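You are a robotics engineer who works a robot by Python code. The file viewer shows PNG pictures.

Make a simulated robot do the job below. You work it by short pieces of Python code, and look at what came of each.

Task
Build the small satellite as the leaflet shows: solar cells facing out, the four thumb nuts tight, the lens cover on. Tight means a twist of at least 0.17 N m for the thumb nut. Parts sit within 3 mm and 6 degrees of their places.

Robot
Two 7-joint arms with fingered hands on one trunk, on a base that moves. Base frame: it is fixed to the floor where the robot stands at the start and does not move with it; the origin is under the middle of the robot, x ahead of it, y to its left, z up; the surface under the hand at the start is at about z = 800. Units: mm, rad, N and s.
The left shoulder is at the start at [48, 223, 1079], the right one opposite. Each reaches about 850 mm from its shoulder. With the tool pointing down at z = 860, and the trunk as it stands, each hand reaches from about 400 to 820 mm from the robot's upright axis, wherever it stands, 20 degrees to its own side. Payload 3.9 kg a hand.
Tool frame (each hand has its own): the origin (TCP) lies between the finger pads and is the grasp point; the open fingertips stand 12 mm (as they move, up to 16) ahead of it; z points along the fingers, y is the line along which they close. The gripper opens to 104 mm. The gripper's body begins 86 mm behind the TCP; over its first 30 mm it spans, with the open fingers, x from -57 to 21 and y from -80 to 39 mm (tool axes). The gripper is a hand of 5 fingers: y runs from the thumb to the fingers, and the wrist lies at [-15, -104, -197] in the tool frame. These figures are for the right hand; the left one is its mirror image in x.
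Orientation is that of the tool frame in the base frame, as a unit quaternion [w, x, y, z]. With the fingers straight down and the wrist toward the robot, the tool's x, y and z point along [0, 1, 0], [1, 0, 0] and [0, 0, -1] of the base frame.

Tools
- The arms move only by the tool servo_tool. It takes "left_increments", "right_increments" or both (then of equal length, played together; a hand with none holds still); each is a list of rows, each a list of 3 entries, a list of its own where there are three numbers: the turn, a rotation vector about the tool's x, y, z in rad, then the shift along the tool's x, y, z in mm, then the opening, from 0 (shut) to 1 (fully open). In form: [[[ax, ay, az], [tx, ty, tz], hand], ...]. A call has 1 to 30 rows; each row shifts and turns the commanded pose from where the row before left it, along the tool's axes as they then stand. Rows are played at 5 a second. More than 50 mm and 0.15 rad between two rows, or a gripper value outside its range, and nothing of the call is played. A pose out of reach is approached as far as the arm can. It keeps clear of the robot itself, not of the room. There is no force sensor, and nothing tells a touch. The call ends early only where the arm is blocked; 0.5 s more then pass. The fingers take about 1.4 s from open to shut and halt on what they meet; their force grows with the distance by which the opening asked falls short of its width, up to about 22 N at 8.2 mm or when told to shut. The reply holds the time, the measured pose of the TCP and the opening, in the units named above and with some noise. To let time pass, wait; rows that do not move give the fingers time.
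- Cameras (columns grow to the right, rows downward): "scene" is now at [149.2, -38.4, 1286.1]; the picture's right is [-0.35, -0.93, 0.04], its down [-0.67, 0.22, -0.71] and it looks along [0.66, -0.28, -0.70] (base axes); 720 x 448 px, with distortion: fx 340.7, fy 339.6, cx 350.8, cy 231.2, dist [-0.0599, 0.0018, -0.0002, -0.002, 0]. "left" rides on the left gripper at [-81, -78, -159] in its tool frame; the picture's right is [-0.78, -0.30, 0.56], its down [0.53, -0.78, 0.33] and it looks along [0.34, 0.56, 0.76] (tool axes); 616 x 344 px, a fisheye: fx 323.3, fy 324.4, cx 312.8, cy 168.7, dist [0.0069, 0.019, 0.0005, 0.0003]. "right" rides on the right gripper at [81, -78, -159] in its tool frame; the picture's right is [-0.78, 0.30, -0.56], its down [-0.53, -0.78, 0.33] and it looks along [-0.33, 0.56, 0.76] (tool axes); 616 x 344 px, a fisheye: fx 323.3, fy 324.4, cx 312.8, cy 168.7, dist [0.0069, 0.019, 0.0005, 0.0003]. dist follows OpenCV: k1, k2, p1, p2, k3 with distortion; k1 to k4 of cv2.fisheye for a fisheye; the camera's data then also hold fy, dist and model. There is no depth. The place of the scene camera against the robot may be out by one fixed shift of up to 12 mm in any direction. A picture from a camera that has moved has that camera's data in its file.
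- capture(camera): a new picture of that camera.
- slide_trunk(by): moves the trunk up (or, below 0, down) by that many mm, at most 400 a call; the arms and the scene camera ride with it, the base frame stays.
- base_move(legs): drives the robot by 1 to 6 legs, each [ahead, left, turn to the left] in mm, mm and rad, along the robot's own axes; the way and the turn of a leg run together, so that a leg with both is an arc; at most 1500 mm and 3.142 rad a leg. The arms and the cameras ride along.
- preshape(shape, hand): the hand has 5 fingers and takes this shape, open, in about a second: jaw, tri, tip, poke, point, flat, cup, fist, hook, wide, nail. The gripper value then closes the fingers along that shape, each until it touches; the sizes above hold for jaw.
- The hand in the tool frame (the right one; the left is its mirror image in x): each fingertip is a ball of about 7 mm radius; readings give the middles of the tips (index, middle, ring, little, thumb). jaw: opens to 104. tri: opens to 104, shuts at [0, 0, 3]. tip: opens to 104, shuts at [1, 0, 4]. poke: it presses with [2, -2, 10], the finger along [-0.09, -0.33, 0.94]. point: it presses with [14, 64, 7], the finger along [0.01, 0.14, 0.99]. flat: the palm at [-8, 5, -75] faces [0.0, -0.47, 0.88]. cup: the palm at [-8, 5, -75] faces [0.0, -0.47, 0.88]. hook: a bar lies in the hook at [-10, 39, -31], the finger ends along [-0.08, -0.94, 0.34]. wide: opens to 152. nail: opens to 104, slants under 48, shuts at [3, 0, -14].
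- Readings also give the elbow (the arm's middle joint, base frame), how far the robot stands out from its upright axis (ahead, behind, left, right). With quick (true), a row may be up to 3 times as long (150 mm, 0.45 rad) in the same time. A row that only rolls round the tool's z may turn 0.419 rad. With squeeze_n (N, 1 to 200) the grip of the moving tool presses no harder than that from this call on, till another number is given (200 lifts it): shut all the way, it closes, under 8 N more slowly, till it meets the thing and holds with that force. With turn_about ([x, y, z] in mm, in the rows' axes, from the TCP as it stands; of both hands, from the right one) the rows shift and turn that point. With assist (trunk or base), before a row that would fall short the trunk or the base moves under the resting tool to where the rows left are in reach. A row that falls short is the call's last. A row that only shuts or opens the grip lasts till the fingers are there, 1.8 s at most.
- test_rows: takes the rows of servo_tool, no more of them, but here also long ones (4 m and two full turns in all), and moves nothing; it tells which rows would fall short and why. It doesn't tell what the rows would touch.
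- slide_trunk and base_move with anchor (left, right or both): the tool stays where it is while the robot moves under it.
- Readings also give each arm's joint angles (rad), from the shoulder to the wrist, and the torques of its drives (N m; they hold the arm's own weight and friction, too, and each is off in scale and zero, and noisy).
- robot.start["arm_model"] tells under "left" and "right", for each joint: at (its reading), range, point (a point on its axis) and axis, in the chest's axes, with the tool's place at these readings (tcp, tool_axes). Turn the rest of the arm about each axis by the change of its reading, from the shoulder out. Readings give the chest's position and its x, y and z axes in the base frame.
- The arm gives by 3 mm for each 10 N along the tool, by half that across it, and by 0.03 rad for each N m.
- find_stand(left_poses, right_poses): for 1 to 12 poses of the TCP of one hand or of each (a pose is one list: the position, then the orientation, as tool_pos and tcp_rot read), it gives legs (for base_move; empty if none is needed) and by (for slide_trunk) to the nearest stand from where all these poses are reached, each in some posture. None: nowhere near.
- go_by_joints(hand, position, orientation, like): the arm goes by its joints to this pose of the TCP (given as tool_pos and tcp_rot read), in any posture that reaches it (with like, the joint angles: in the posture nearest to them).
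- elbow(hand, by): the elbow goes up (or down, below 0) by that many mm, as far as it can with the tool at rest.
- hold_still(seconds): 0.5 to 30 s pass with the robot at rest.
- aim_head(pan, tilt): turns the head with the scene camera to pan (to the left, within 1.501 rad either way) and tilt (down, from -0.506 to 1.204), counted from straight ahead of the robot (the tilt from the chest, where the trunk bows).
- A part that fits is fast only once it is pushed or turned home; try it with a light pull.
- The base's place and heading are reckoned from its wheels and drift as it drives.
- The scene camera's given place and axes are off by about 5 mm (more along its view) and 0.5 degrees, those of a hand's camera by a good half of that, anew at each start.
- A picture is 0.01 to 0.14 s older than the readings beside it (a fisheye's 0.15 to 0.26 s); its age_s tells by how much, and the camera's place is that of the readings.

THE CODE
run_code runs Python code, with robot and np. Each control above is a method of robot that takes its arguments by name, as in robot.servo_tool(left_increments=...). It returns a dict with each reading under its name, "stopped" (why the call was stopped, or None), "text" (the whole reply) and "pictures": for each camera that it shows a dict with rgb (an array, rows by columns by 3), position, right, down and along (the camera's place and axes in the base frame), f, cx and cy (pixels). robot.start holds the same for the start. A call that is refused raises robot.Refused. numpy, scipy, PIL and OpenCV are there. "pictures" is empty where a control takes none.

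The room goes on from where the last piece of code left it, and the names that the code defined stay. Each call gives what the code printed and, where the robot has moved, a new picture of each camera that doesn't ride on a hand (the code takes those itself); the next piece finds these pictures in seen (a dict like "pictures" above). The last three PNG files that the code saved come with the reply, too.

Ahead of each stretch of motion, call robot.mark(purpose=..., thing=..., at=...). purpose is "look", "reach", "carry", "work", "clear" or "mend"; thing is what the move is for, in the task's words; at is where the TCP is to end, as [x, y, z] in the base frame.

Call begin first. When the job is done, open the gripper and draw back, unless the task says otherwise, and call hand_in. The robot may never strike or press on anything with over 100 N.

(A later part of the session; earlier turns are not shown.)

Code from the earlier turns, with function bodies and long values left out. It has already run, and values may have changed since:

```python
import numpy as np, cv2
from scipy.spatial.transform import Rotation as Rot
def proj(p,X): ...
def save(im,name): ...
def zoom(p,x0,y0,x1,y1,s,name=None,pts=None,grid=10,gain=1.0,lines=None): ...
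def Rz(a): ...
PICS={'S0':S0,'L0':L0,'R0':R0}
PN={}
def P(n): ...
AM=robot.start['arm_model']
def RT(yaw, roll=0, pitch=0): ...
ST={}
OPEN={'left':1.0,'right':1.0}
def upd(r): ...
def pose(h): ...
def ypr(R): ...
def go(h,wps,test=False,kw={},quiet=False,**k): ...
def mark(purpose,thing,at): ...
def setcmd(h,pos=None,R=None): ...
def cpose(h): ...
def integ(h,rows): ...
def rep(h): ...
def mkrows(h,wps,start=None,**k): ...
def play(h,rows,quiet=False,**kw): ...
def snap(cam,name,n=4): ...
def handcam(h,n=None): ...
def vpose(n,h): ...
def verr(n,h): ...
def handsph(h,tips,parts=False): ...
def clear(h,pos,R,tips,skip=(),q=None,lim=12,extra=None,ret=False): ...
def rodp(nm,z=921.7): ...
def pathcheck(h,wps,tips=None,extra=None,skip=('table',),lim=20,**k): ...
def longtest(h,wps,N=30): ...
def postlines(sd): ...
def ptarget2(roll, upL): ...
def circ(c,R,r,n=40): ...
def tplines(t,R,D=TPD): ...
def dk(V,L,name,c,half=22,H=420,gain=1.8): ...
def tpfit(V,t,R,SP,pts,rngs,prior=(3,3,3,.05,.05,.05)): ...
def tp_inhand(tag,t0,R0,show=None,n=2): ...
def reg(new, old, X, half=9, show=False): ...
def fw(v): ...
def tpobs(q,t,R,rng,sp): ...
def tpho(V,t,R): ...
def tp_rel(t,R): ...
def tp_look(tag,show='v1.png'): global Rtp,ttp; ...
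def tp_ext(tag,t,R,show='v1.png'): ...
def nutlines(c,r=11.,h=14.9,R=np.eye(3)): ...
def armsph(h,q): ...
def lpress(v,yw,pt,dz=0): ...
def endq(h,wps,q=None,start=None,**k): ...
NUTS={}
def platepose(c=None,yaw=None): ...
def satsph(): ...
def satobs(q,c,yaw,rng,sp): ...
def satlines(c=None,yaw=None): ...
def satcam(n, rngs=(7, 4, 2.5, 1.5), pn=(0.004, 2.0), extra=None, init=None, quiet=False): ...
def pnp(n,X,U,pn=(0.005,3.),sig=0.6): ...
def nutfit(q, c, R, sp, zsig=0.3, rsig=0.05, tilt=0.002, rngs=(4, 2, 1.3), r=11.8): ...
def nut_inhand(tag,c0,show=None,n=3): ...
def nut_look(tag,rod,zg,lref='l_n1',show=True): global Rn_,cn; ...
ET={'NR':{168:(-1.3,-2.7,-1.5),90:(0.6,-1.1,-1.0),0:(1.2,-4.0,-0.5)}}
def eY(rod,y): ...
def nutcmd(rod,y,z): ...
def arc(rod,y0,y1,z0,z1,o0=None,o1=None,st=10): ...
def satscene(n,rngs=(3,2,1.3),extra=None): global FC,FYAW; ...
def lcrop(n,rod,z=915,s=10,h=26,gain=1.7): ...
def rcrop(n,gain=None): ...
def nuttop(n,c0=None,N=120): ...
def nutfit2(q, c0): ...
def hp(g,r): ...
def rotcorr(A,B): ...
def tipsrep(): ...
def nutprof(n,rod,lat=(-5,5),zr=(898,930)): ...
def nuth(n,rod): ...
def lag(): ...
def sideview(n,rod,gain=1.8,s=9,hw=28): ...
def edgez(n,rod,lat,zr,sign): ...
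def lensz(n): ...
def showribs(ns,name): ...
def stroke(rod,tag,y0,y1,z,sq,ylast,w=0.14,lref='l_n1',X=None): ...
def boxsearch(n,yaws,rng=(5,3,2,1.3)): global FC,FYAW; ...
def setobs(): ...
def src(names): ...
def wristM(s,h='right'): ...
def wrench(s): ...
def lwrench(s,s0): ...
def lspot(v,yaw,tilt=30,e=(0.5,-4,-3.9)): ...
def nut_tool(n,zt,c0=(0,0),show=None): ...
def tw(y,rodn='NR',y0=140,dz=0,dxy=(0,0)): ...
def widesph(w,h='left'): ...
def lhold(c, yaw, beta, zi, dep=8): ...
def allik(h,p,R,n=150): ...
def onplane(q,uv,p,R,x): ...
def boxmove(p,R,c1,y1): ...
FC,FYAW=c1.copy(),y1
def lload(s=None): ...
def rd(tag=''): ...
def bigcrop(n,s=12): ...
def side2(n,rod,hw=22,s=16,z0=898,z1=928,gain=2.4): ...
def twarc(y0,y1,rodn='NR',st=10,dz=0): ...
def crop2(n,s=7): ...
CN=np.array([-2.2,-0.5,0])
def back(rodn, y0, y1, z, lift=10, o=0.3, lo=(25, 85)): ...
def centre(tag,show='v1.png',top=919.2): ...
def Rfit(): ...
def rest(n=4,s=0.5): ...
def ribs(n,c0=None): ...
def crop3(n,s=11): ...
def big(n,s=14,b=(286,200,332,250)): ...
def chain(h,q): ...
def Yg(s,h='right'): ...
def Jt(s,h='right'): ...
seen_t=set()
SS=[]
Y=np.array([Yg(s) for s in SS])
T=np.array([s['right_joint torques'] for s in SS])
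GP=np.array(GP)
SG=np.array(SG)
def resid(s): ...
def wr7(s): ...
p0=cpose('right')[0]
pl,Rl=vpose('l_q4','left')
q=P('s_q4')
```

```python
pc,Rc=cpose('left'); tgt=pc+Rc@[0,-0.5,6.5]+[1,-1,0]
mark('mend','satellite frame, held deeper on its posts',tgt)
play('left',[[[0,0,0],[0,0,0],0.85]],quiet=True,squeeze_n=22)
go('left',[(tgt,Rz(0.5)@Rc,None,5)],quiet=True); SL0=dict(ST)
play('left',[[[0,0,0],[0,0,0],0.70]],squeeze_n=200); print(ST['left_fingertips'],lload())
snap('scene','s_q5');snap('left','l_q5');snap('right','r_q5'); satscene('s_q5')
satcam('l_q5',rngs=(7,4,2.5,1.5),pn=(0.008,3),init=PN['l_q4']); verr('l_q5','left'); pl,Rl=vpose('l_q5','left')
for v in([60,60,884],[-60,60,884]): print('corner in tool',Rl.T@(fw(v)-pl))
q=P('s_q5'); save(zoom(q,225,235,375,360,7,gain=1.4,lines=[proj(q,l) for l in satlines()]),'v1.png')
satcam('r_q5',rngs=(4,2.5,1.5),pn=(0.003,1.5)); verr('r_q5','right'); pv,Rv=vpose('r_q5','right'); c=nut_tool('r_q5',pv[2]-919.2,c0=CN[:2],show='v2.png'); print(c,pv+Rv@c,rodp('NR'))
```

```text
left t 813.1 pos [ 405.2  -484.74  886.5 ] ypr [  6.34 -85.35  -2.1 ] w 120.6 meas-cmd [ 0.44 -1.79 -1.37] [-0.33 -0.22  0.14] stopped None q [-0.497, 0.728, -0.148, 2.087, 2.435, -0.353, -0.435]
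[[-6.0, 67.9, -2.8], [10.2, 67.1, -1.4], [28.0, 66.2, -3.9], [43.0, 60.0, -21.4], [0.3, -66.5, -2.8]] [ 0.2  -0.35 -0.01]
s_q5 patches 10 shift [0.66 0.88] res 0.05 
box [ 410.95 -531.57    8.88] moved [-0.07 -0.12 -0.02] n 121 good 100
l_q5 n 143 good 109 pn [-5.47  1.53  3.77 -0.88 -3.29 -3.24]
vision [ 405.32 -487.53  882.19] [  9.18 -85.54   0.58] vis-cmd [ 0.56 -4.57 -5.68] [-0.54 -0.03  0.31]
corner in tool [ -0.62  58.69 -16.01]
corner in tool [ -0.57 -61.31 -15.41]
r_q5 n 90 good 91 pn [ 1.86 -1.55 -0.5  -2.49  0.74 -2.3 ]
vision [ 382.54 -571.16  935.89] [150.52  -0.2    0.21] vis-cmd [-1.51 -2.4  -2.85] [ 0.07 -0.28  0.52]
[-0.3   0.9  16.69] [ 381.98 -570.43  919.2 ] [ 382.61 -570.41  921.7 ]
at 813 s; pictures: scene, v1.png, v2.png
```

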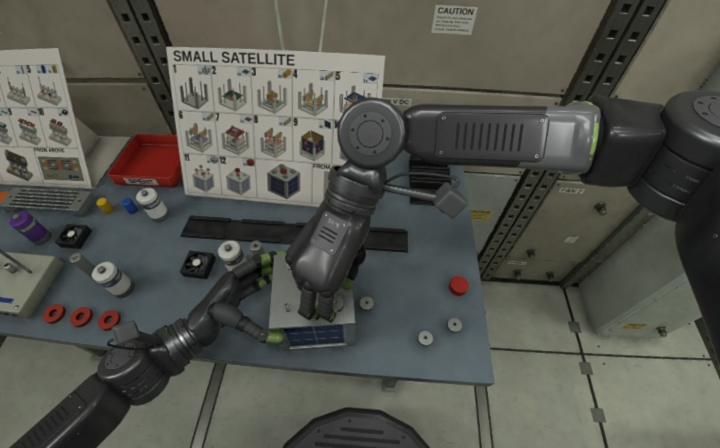

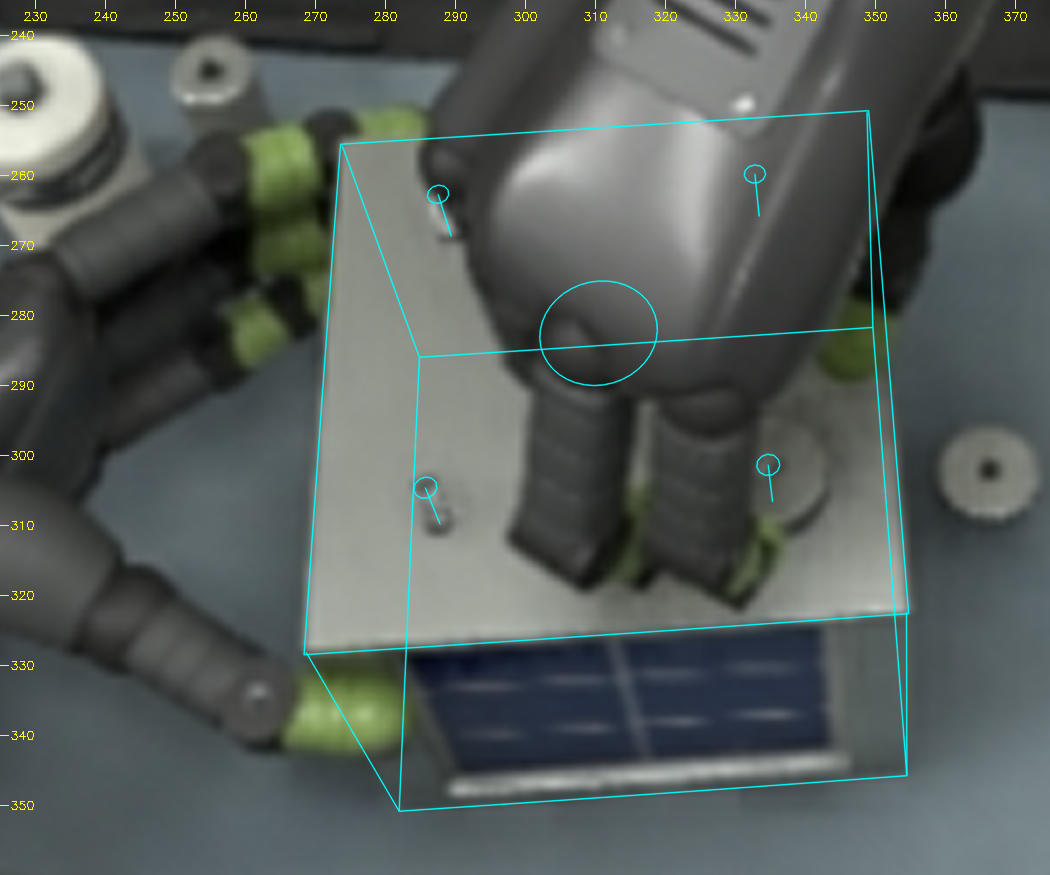

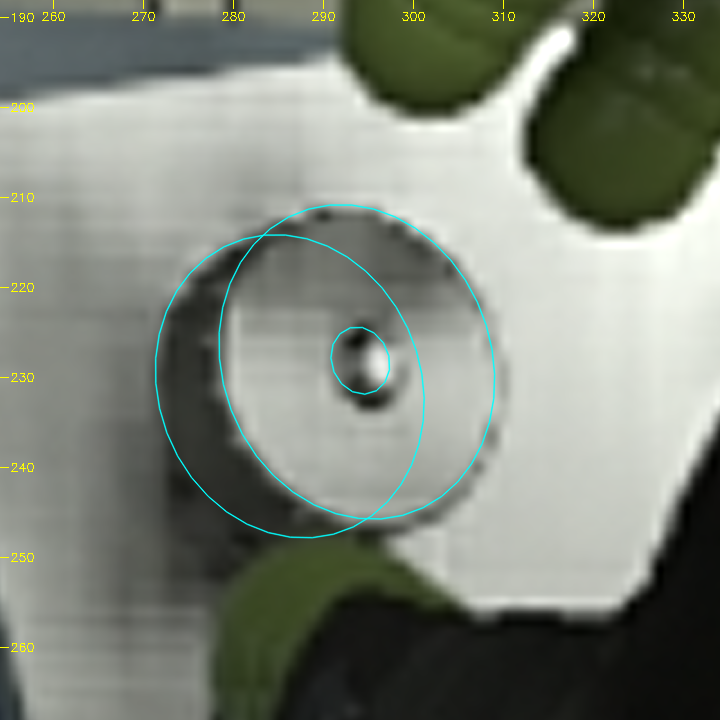

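```python
def rd(tag=''):
    w=wr7(ST); f=np.array(ST['right_fingertips']); p,R=pose('right'); pc,Rc=cpose('right')
    print(tag,'t %.1f yaw %.0f/%.1f Mz %.3f F'%(ST['t'],ypr(Rc)[0],ypr(R)[0],w[5]),np.round(w[:3],1),'w',ST['right_grip_width'],f[0],f[1],f[4],'z %.1f m-c'%p[2],np.round(p-pc,1),'L',lload(),np.round(pose('left')[0],1)); return w[5]
CN=np.array([-1.0,-0.5,0]); ET['NR']={168:(-1.9,-2.8,-3.8),150:(-1.3,-2.9,-3.6),140:(-1.0,-3.2,-3.7),90:(0,-3.5,-3.6),12:(1.0,-4.3,-3.7)}
mark('work','thumb nut (near right), tightened',nutcmd('NR',120,917.8))
go('right',[(nutcmd('NR',162,920.3),RT(162),0.3,8)],quiet=True); rd('open'); c=centre('q6')
play('right',[[[0,0,0],[0,0,0],0.0]],quiet=True,squeeze_n=4); rd('4N'); print(Rfit())
if Rfit()[1]>16:
  for i in range(2):
    play('right',[[[0,0,0],[0,0,1.1],0.0]]*2,quiet=True); rd('down'); print(Rfit())
snap('right','r_q7',3); snap('left','l_q7',3); PN['l_q7']=PN['l_q5']
save(np.hstack([crop2('r_q6'),crop2('r_q7')]),'v1.png'); save(side2('l_q7','NR',hw=36),'v2.png')
```

```text
open t 814.4 yaw 162/162.8 Mz 0.070 F [-0.1 -0.3 -0.2] w 32.2 [ 8.2 20.7  3.6] [-8.8 21.6  4.4] [  0.1 -24.1   3. ] z 922.4 m-c [ 0.4 -3.4 -1.6] L [ 0.17 -0.18  0.11] [ 404.1 -483.1  886.3]
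r_q6 n 81 good 77 pn [ 3.09 -1.41 -2.32 -3.4   0.22 -2.44]
vision [ 381.49 -571.09  920.57] [162.67  -0.11   0.23] vis-cmd [-2.04 -2.72 -3.46] [ 0.04 -0.26  0.67]
nut in tool [-1.7  -0.7   1.37] world [ 382.67 -569.67  919.21]
4N t 815.9 yaw 162/162.8 Mz -0.038 F [-0.3 -1.6 -0.1] w 17.8 [ 9.  14.5  4. ] [-8.4 16.5  4. ] [  0.8 -18.    2.7] z 922.6 m-c [-0.  -3.4 -1.4] L [ 0.14 -0.29  0.08] [ 404.4 -483.   886.6]
(array([-1.5, -0.1]), 18.0)
down t 816.7 yaw 162/162.8 Mz 0.024 F [-1.2 -2.3  2.3] w 19.5 [ 9.  14.5  4. ] [-8.4 16.5  4. ] [  0.4 -17.5   2.5] z 922.2 m-c [-0.4 -2.7  0.4] L [ 0.13 -0.66  0.06] [ 404.5 -482.8  886.4]
(array([-1.5,  0.2]), 17.8)
down t 817.3 yaw 162/162.8 Mz -0.022 F [-1.9 -1.6  4.9] w 19.4 [ 8.7 13.1  3.5] [-8.4 16.5  4. ] [  0.4 -17.5   2.5] z 921.8 m-c [ 0.5 -3.9  2.2] L [ 0.13 -0.72  0.05] [ 404.5 -482.8  886.5]
(array([-2.8, -0.2]), 17.6)
at 817 s; pictures: scene, v1.png, v2.png
```

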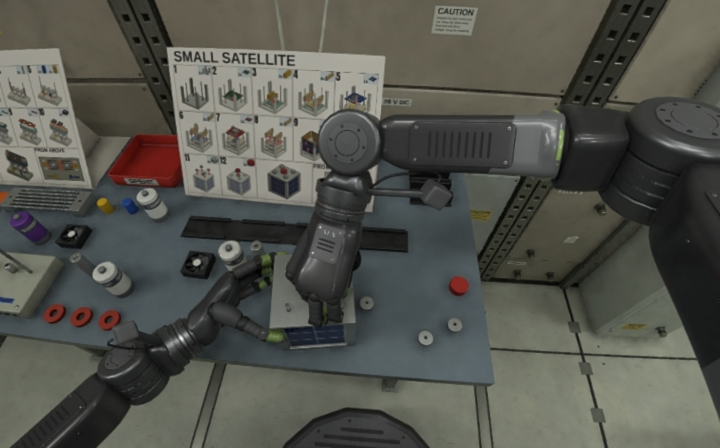

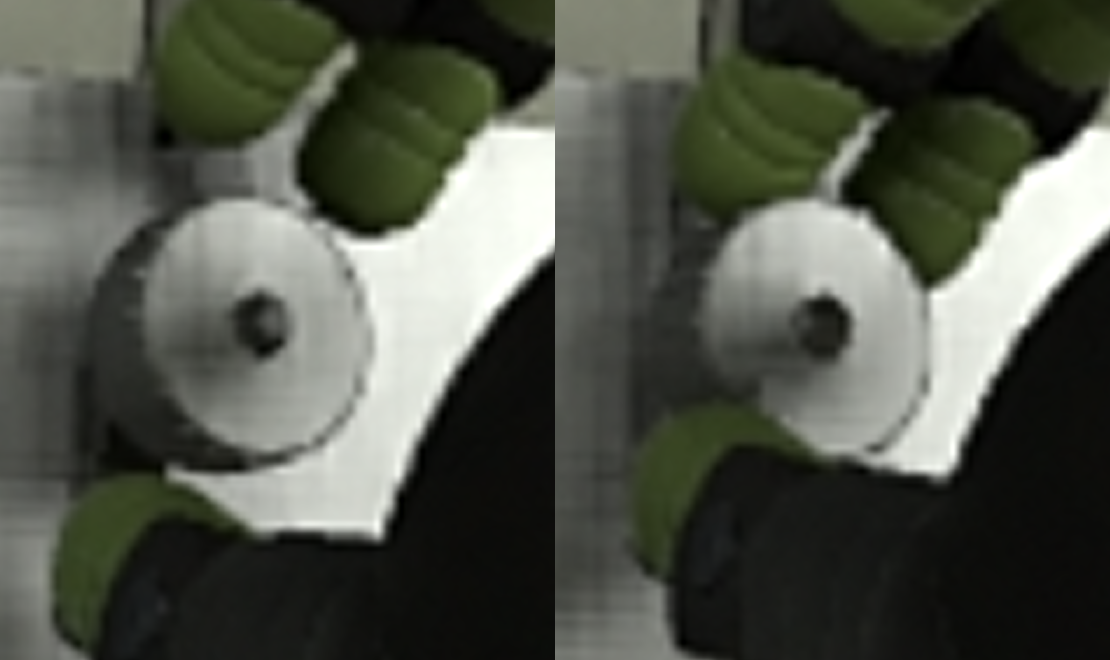

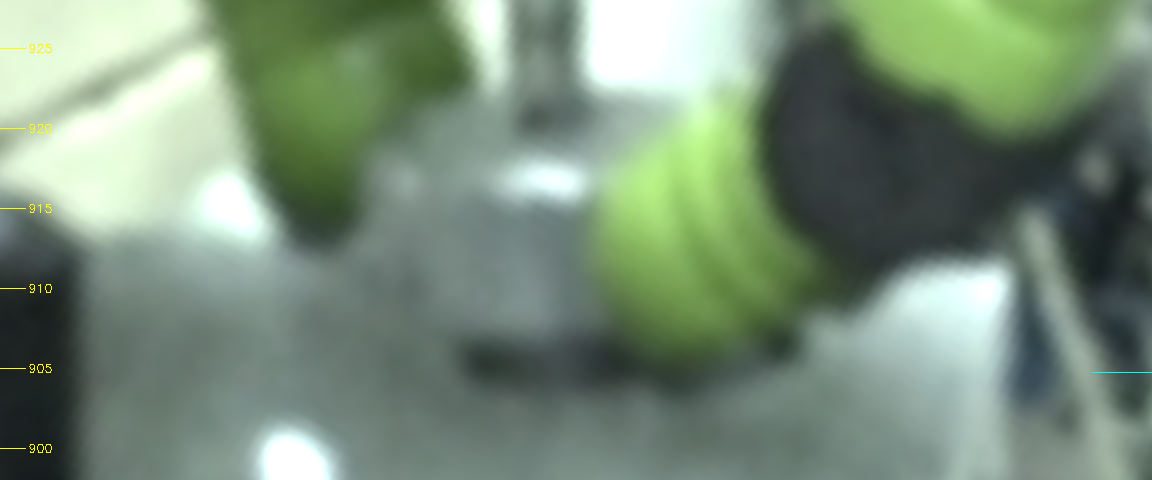

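```python
for i in range(3):
    play('right',[[[0,0,0],[0,0,1.1],0.0]]*2,quiet=True); rd('down'); print(Rfit())
    if pose('right')[0][2]<920.3: break
snap('right','r_q8',3); snap('left','l_q8',3); PN['l_q8']=PN['l_q5']
save(np.hstack([crop2('r_q7'),crop2('r_q8')]),'v1.png'); save(side2('l_q8','NR',hw=36),'v2.png')
```

```text
down t 818.0 yaw 162/162.8 Mz -0.014 F [-2.2 -1.3  5.6] w 19.5 [ 8.7 13.1  3.5] [-8.4 16.5  4. ] [  0.4 -17.5   2.5] z 919.9 m-c [ 1.  -2.6  2.5] L [ 0.12 -0.65  0.08] [ 404.5 -482.8  886.6]
(array([-2.8, -0.2]), 17.6)
at 818 s; pictures: scene, v1.png, v2.png
```

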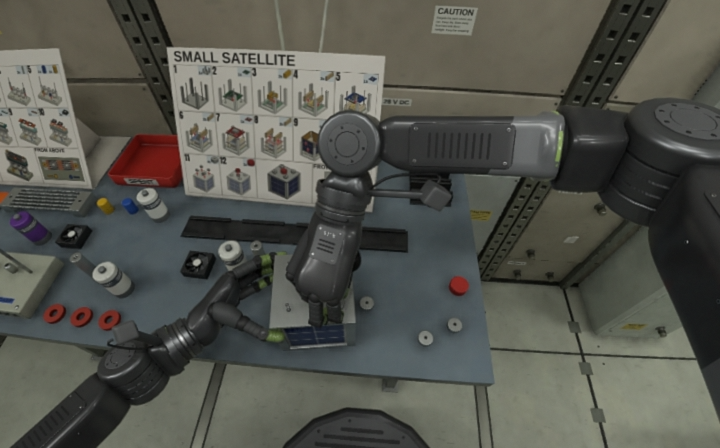

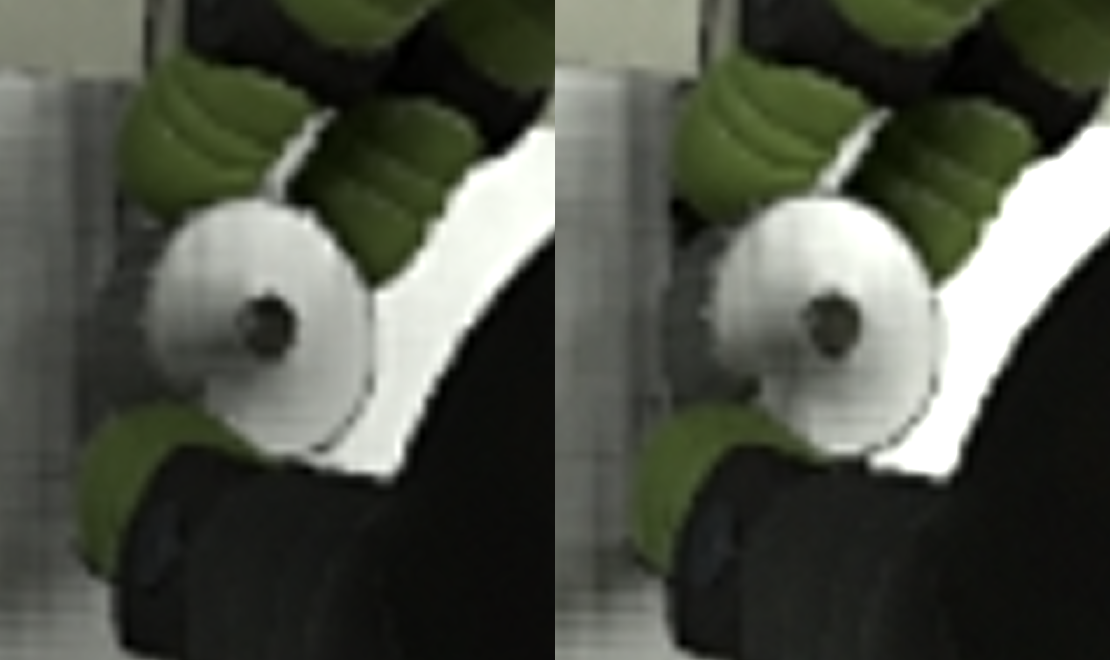

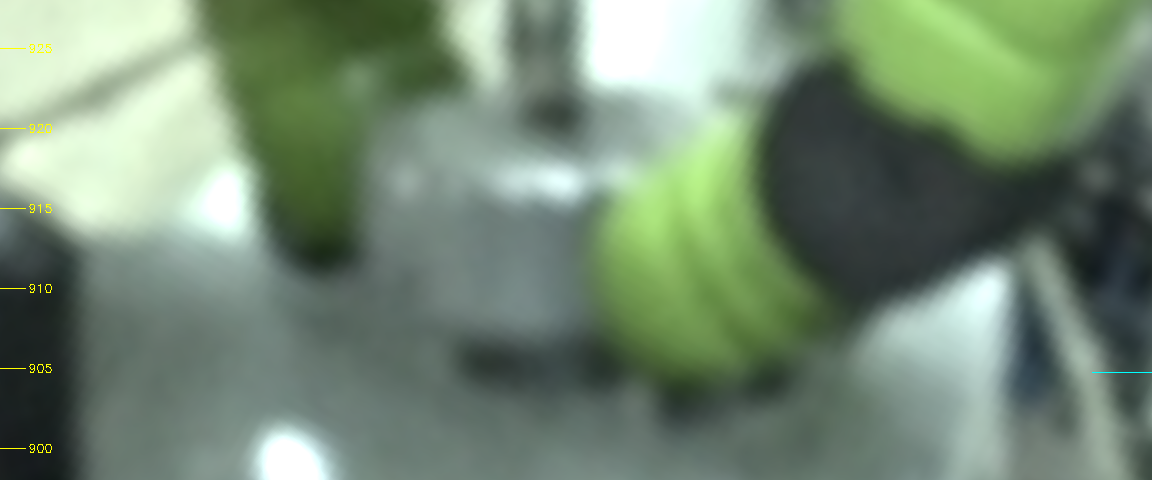

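```python
ET['NR']={168:(-1.9,-2.8,-3.8),150:(-1.3,-2.9,-3.6),140:(-1.0,-3.2,-3.7),90:(0,-3.5,-3.6),12:(1.0,-4.3,-3.7)}
play('right',[[[0,0,0],[-0.5,0,-1.9],0.0]]*2,quiet=True); rd('eased')
play('right',[[[0,0,0],[0,0,0],0.05]],quiet=True,squeeze_n=22); rd('22N'); print(Rfit()); snap('right','r_s0',3); ns=['r_s0']
PC=cpose('right')[0].copy(); yl=162
for y in(155,148):
    if Rfit()[0][0]<-5 or Rfit()[1]<14.5: break
    go('right',[(tw(y,y0=162),RT(y),None)],w=0.12,quiet=True); rd(); print(Rfit()); snap('right','r_s%d'%y,2); ns.append('r_s%d'%y)
save(np.hstack([big(n) for n in ns]),'v1.png')
```

```text
eased t 818.7 yaw 162/162.8 Mz 0.030 F [-2.5 -1.  -0.4] w 19.2 [ 9.3 14.1  4.1] [-8.4 16.5  4. ] [  1.1 -17.8   1.1] z 919.3 m-c [ 1.1 -3.7 -1.9] L [ 0.25 -0.46  0.08] [ 404.3 -482.9  886.5]
22N t 819.5 yaw 162/162.9 Mz -0.016 F [-3.9 -0.6  0.8] w 14.4 [ 8.2 12.5  3.5] [-9.1 15.7  4.2] [  1.5 -15.3   1.7] z 919.1 m-c [ 0.5 -4.4 -2.1] L [ 0.24 -0.29  0.15] [ 404.  -482.7  886.4]
(array([-3. ,  0.5]), 16.4)
 t 820.4 yaw 155/155.8 Mz 0.087 F [-4.8 -0.1  0.7] w 14.0 [ 8.2 12.5  3.5] [-7.9 15.6  3.6] [ -1.4 -14.5   2. ] z 919.1 m-c [ 0.4 -4.9 -2.1] L [ 0.15 -0.42  0.13] [ 404.8 -482.6  885.5]
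(array([-2.4,  1. ]), 15.6)
 t 821.4 yaw 148/149.1 Mz 0.141 F [-5.5  1.4  0.6] w 13.9 [ 8.2 12.5  3.5] [-9.5 15.   4.3] [ -1.4 -14.5   2. ] z 919.1 m-c [ 0.7 -4.4 -2. ] L [ 0.2  -0.61  0.13] [ 404.9 -482.5  885.6]
(array([-2.4,  1.1]), 15.6)
at 821 s; pictures: scene, v1.png
```

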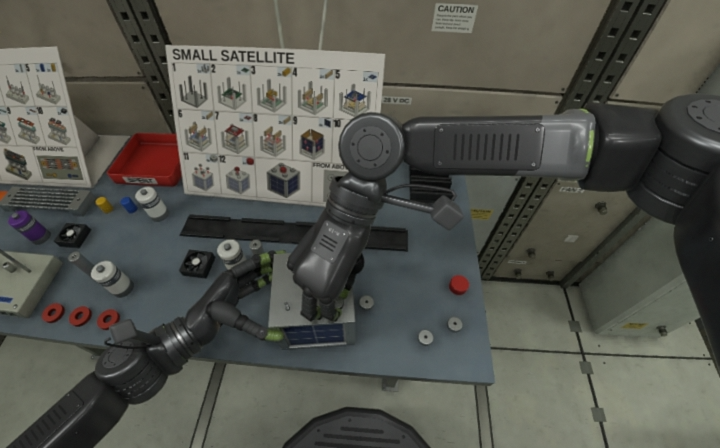

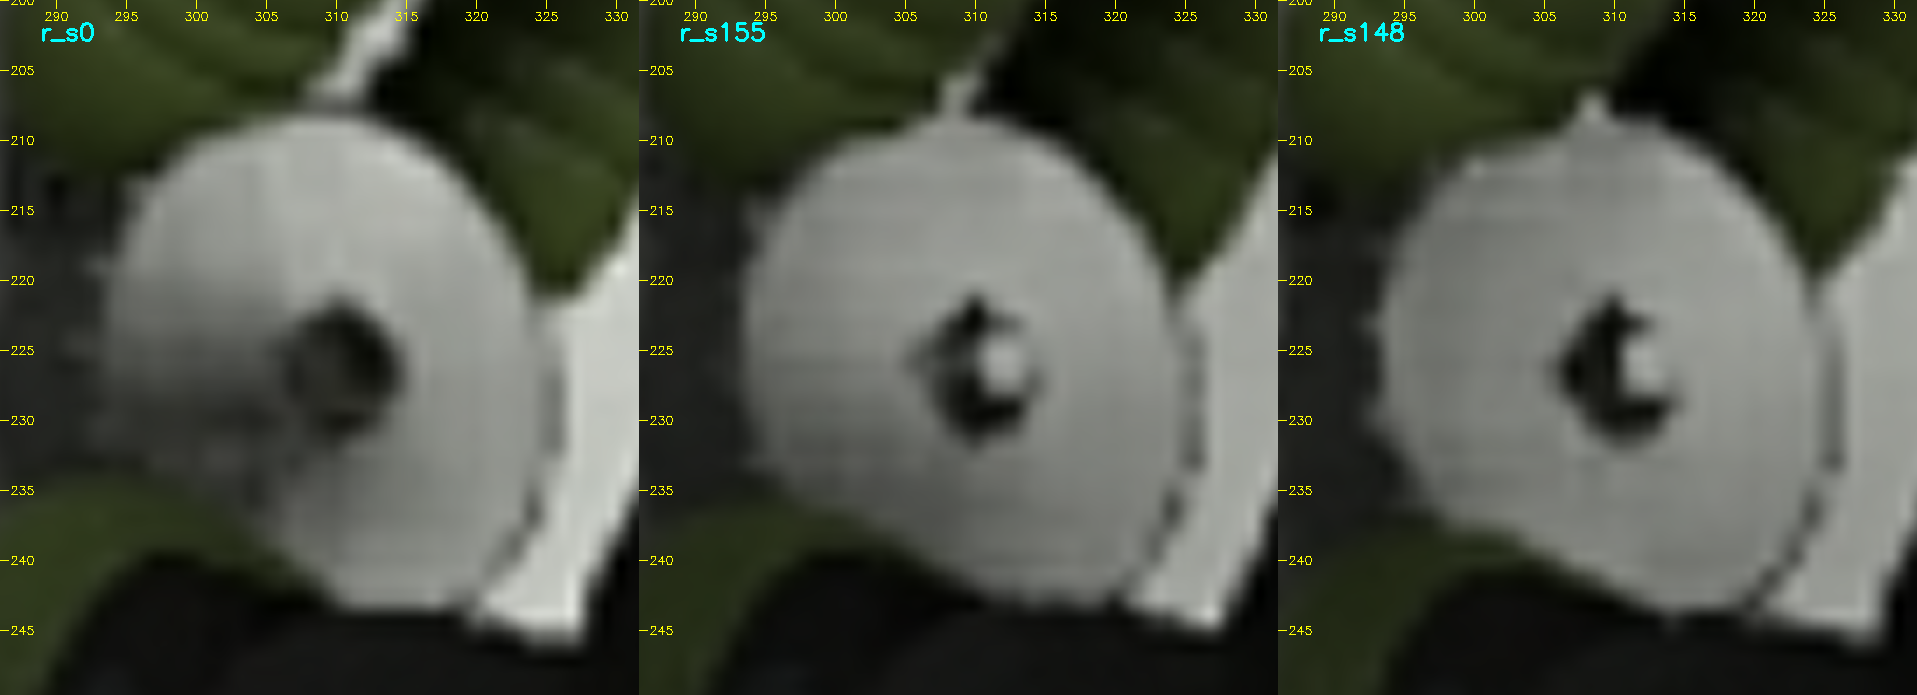

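```python
play('right',[[[0,0,0],[0,0,0],0.27]],quiet=True)
p0=cpose('right')[0]; go('right',[(p0+RT(148)@[3.5,0,0]+[0,0,0.8],RT(148),0.27)],quiet=True); rd('open')
def nut_bore(n,zt):
    q=dict(handcam('right'),rgb=PICS[n]['rgb'],name='x'); c,_=nutfit2(q,np.array([CN[0],CN[1],zt])); c,_=nutfit2(q,c); return c+[-0.5,-0.3,0]
CN=np.array([-4.8,0,0]); c=centre('s1')
```

```text
open t 823.4 yaw 148/148.8 Mz -0.023 F [ 0.2 -0.5 -1.1] w 28.5 [ 8.3 21.1  4.7] [-9.  20.9  4.9] [ -1.3 -22.8   3.9] z 921.3 m-c [ 1.4 -3.2 -0.6] L [ 0.22 -0.75  0.12] [ 405.1 -482.8  885.6]
r_s1 n 77 good 77 pn [ 0.25 -0.89  0.95 -2.67  3.46 -3.32]
vision [ 380.77 -570.19  918.06] [148.81  -0.17   0.4 ] vis-cmd [-0.58 -0.14 -3.86] [-0.07 -0.43  0.81]
nut in tool [-1.5  -1.4  -1.14] world [ 382.74 -569.63  919.21]
at 823 s; pictures: scene, v1.png
```

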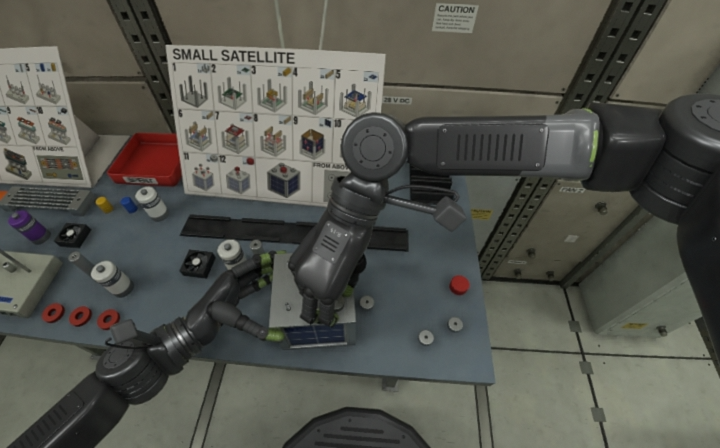

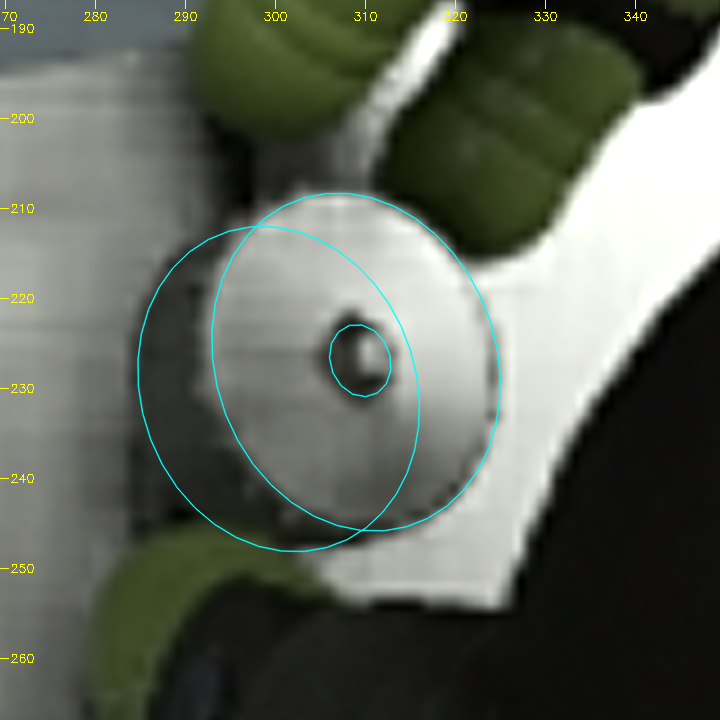

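```python
p0=cpose('right')[0]; go('right',[(p0+RT(148)@[3.2,-1.0,0],RT(148),0.28)],quiet=True); rd('open'); c=centre('s2')
snap('scene','s_s2'); satscene('s_s2')
```

```text
open t 824.0 yaw 148/148.8 Mz 0.066 F [ 0.1 -0.1 -0.1] w 29.9 [ 7.8 22.2  4.7] [-9.2 22.5  3.5] [ -0.2 -22.7   2.3] z 920.9 m-c [ 0.1 -3.2 -1. ] L [ 0.21 -0.72  0.13] [ 405.1 -482.8  885.6]
r_s2 n 78 good 77 pn [ 3.06 -3.05  0.6  -2.83  1.3  -2.91]
vision [ 379.23 -574.76  918.41] [148.89  -0.25   0.38] vis-cmd [-1.27 -1.47 -3.51] [ 0.01 -0.46  0.89]
nut in tool [-6.2  -0.2  -0.79] world [ 382.6  -569.55  919.23]
s_s2 patches 10 shift [0.54 0.04] res 0.05 
box [ 412.49 -532.28    8.85] moved [ 1.54 -0.72 -0.03] n 108 good 96
at 824 s; pictures: scene, v1.png
```

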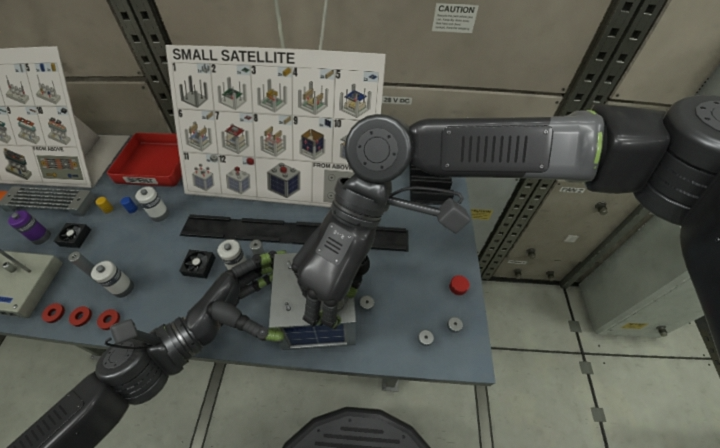

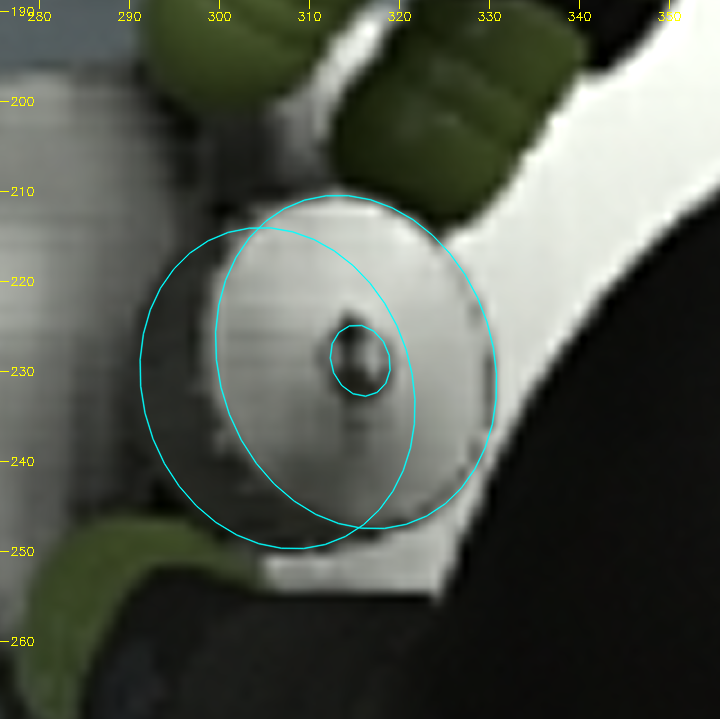

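```python
p0=cpose('right')[0]; go('right',[(p0+RT(148)@[-2.3,0.2,0],RT(148),0.24)],quiet=True)
play('right',[[[0,0,0],[0,0,0],0.05]],quiet=True,squeeze_n=22); rd('22N'); print(Rfit()); snap('right','r_t0',3); ns=['r_t0']
def step(deg,dx=-0.8,about=-4.5,dy=0,dz=0):
    a=np.radians(deg); c=np.array([about,0,0]); t=c-Rot.from_rotvec([0,0,a]).apply(c)+[dx,dy,dz]; n=1 if deg<=8.5 else int(np.ceil(deg/8.5))
    play('right',[[[0,0,a/n],(t/n).tolist(),OPEN['right']]]*n,quiet=True)
for k in range(2):
    if Rfit()[0][0]<-6.5 or Rfit()[1]<14.5: break
    step(5); rd(); print(Rfit()); snap('right','r_t%d'%(k+1),2); ns.append('r_t%d'%(k+1))
save(np.hstack([big(n) for n in ns]),'v1.png')
```

```text
22N t 825.6 yaw 148/149.0 Mz 0.021 F [-3.7 -0.1 -0.6] w 18.0 [6.9 8.6 1. ] [-8.4 17.   2.9] [  3.1 -12.3   0.5] z 919.9 m-c [ 1.2 -4.5 -2. ] L [ 0.16 -0.89  0.11] [ 405.2 -482.7  885.5]
(array([-7.5,  0.4]), 16.6)
at 826 s; pictures: scene, v1.png
```

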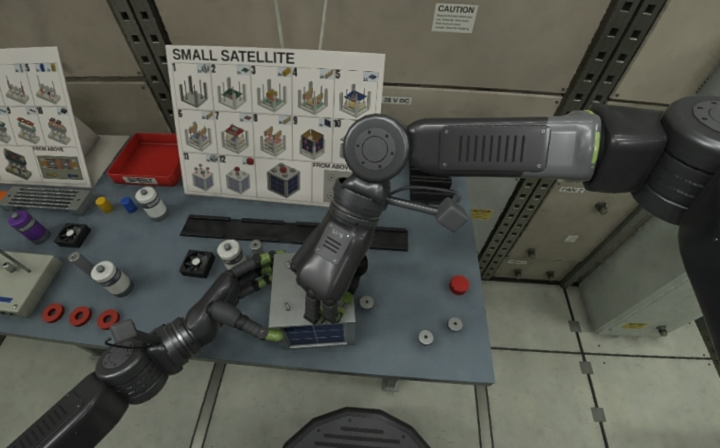

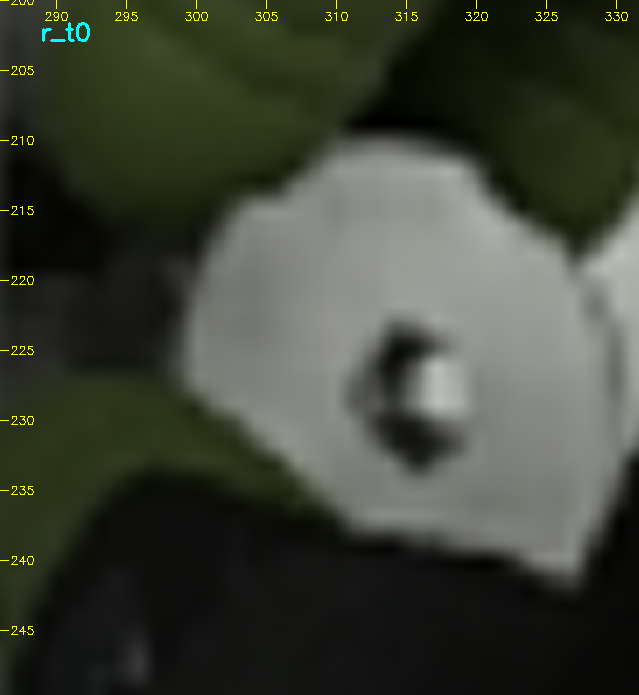

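```python
step(7,dx=-1.5,about=-5.8); rd(); print(Rfit()); snap('right','r_t1',2)
if Rfit()[1]>14: rest(3)
save(np.hstack([big(n) for n in['r_t0','r_t1']]),'v1.png')
```

```text
t 826.2 yaw 141/142.0 Mz 0.108 F [-6.8  0.7  1. ] w 14.9 [6.3 7.5 2.1] [-7.4 17.5  4.3] [  1.8 -11.9   1.7] z 920.1 m-c [-0.2 -6.9 -1.8] L [ 0.26 -1.39  0.11] [ 405.3 -482.7  885.6]
(array([-9.1,  0.8]), 16.7)
 t 826.7 yaw 141/142.0 Mz 0.086 F [-8.1  1.5  1.1] w 14.9 [8.7 6.4 0.7] [-10.2  17.1   4.5] [  1.8 -11.9   1.7] z 920.2 m-c [-0.2 -7.  -1.7] L [ 0.16 -1.59  0.11] [ 405.6 -482.6  886. ]
 t 827.2 yaw 141/142.1 Mz 0.100 F [-8.   1.3  0.2] w 14.2 [6.6 5.3 1.4] [-11.2  16.7   4. ] [  0.8 -11.8   1.9] z 920.3 m-c [-0.7 -7.3 -1.6] L [ 0.01 -1.6   0.06] [ 405.8 -482.1  886.1]
 t 827.7 yaw 141/142.1 Mz 0.104 F [-7.8  1.7  1.3] w 14.1 [6.6 5.3 1.4] [-11.2  16.7   4. ] [  0.8 -11.8   1.9] z 920.3 m-c [-0.6 -7.3 -1.6] L [ 0.03 -1.64  0.09] [ 407.2 -480.8  885.7]
mean Mz 0.097
at 828 s; pictures: scene, v1.png
```

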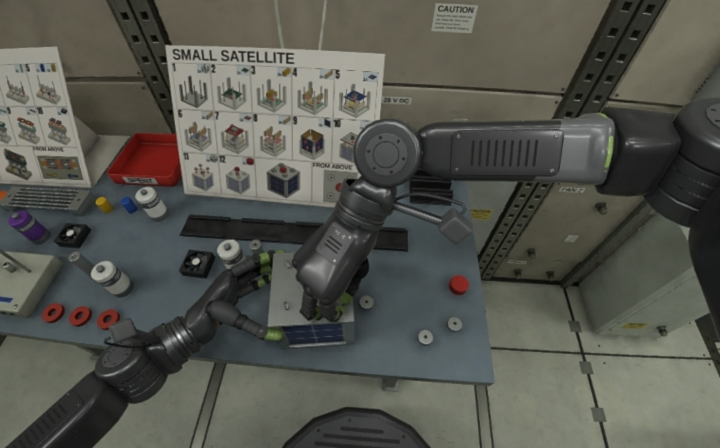

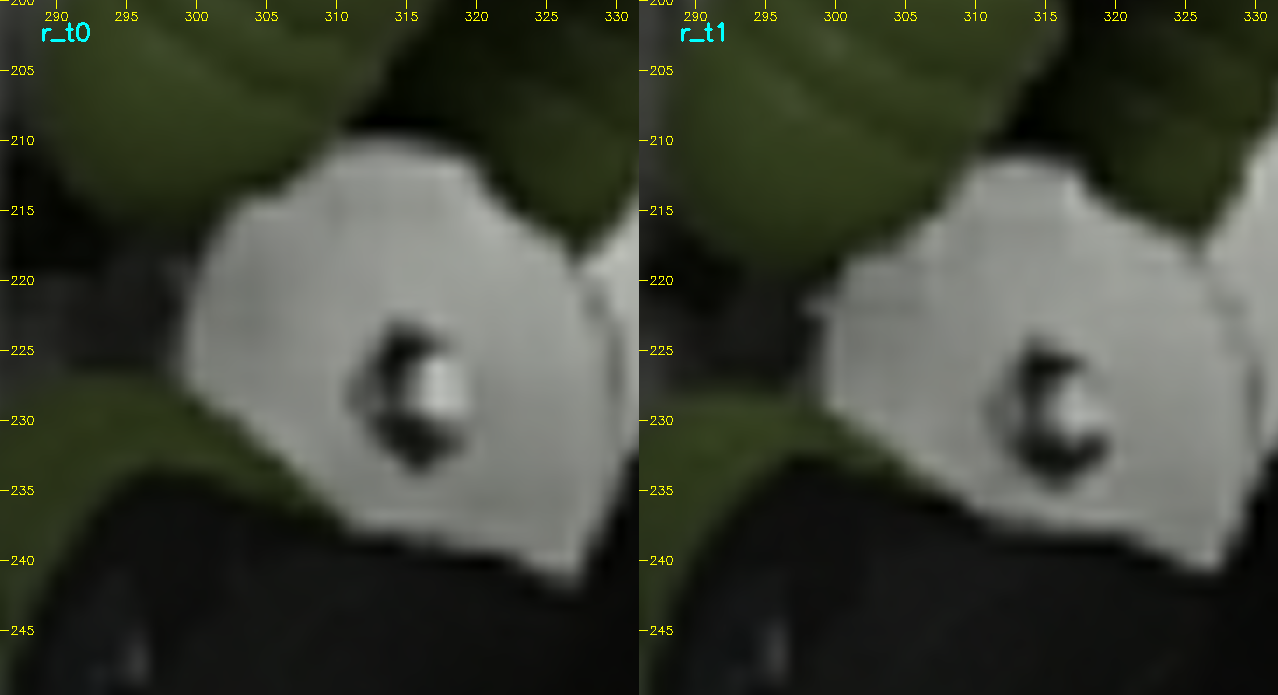

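```python
def both(rl,rr,dl=0,dr=0,**kw):
    z=lambda o:[[0,0,0],[0,0,0],o]
    rl=[z(OPEN['left'])]*dl+list(rl); rr=[z(OPEN['right'])]*dr+list(rr); N=max(len(rl),len(rr))
    rl=rl+[z(rl[-1][2])]*(N-len(rl)); rr=rr+[z(rr[-1][2])]*(N-len(rr))
    for i in range(0,N,30):
        a,b=rl[i:i+30],rr[i:i+30]; r=upd(robot.servo_tool(left_increments=a,right_increments=b,**kw)); OPEN['left']=a[-1][2]; OPEN['right']=b[-1][2]; integ('left',a); integ('right',b)
        if r['stopped']: print('STOPPED',r['stopped']); setcmd('left'); setcmd('right'); break
    rep('left'); rep('right')
N1=np.array([434.,-613.6,814.9]); NUTS['NR']=919.2
mark('clear','thumb nut (near right)',cpose('right')[0]+[0,0,20])
play('right',[[[0,0,0],[0,0,0],0.32]],quiet=True)
snap('scene','s_u0'); satscene('s_u0'); print(lload())
p0=cpose('right')[0]; e1=np.array([1.,-3,-2.])
wr=[(p0+[0,0,24],RT(135),0.34,12),(N1+[-5,-12,135]-e1,RT(50),0.34,30),(N1+[0,-4,100]-e1,RT(18),0.34,25),(N1+[0,0,36]-e1,RT(15),0.34,20)]
FCo=FC.copy(); FC=FC+[0,13]; setobs(); pathcheck('right',wr,lim=15,w=0.2,blend=15); FC=FCo; longtest('right',wr)
pl,Rl=pose('left'); TLw=handsph('left',ST['left_fingertips']); S,N=TLw; m=~np.isin(N,['little','littletip']); t=np.array(ST['left_fingertips'][3]); a=np.array([49,21,-86.])
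TLw=(np.vstack([S[m],[np.r_[a+s*(t-a),9.5-2.5*s] for s in np.linspace(0,1,14)]]),np.r_[N[m],['little']*14])
for d in([0,0,0],[0,14,0],[3,14,0]): print(d,clear('left',pl+[0.5,-2.8,-4]+d,Rl,TLw,skip=('sat','rodNL','rodFL'),lim=30))
```

```text
s_u0 patches 10 shift [0.66 0.03] res 0.08 
box [ 412.91 -531.53    8.87] moved [0.42 0.75 0.02] n 107 good 92
[ 0.1  -0.97  0.14]
17 rows; margin 0.19 err 0.0 end elbow [ 428. -925. 1135.] q [ 1.48  0.32 -1.95  2.2   0.57 -1.43  1.83] {'nutNR': (-0.2, 'middletip', [382.0, -570.0, 926.0]), 'rodNR': (9.3, 'middletip', [382.0, -570.0, 926.0]), 'sat': (9.6, 'indextip', [382.0, -570.0, 926.0])}
every row is in reach
right fingertips at the last pose, as now bent (base frame): [[456.0, -595.0, 848.0], [461.0, -613.0, 848.0], [435.0, -636.0, 909.0], [437.0, -648.0, 915.0], [411.0, -617.0, 849.0]]
[0, 0, 0] [(20.8, 'tube2', 'ring')]
[0, 14, 0] [(14.9, 'tube2', 'ring'), (20.6, 'bottle2', 'ring')]
[3, 14, 0] [(12.3, 'tube2', 'ring'), (18.5, 'bottle2', 'ring')]
at 829 s; pictures: scene
```

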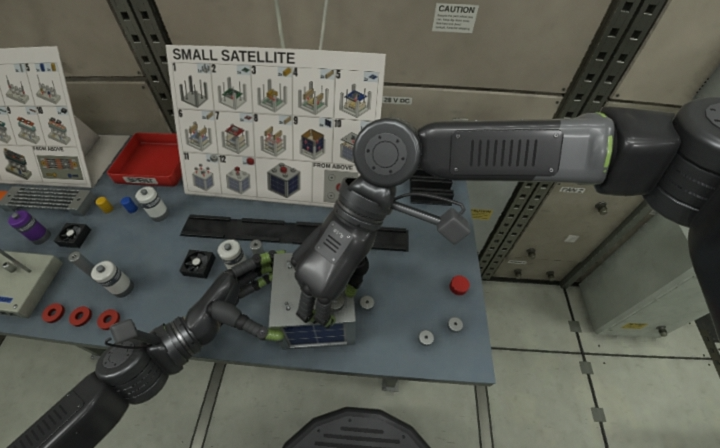

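```python
pc,Rc=cpose('left')
rl=mkrows('left',[(pc+[1.5,17,0],None,None,4),(pc+[1.5,14.5,0],None,None,2)],blend=0); rr=mkrows('right',wr,w=0.15,blend=15); print(len(rl),len(rr))
mark('reach','thumb nut (second)',N1)
both(rl,rr,dl=4); print(lload(),ST['left_fingertips'])
snap('scene','s_u1');snap('right','r_u1');snap('left','l_u1')
FC=FC+[0,13]; 
def satcam2(n):
    # the box's place from the left camera, which rides with it
    pass
boxsearch('s_u1',[8.9]); q=P('s_u1')
save(np.hstack([zoom(q,225,225,395,360,6,gain=1.4,lines=[proj(q,l) for l in satlines()])[:800],zoom(PICS['r_u1'],170,120,420,344,3.6,gain=1.3)[:800]]),'v1.png')
```

```text
8 21
left t 834.4 pos [ 406.6  -471.24  884.  ] ypr [  3.28 -85.36  -4.7 ] w 115.5 meas-cmd [ 0.34 -2.79 -3.87] [-0.31 -0.43 -0.32] stopped None q [-0.508, 0.733, -0.099, 2.065, 2.452, -0.408, -0.431]
right t 834.4 pos [ 435.6  -613.64  853.  ] ypr [15.94 -0.32  0.04] w 32.9 meas-cmd [ 2.6  -3.04  0.1 ] [-0.32 -0.04  0.94] stopped None q [1.497, 0.311, -1.97, 2.189, 0.576, -1.408, 1.824]
[0.32 0.87 0.18] [[-6.5, 66.5, -1.8], [11.0, 65.1, 0.6], [27.7, 64.0, -2.1], [42.4, 55.4, -18.6], [-0.5, -65.8, -1.5]]
s_u1 patches 11 shift [0.14 0.31] res 0.04 
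8.9 [ 412.8  -519.86    8.31] 179 156
at 834 s; pictures: scene, v1.png
```

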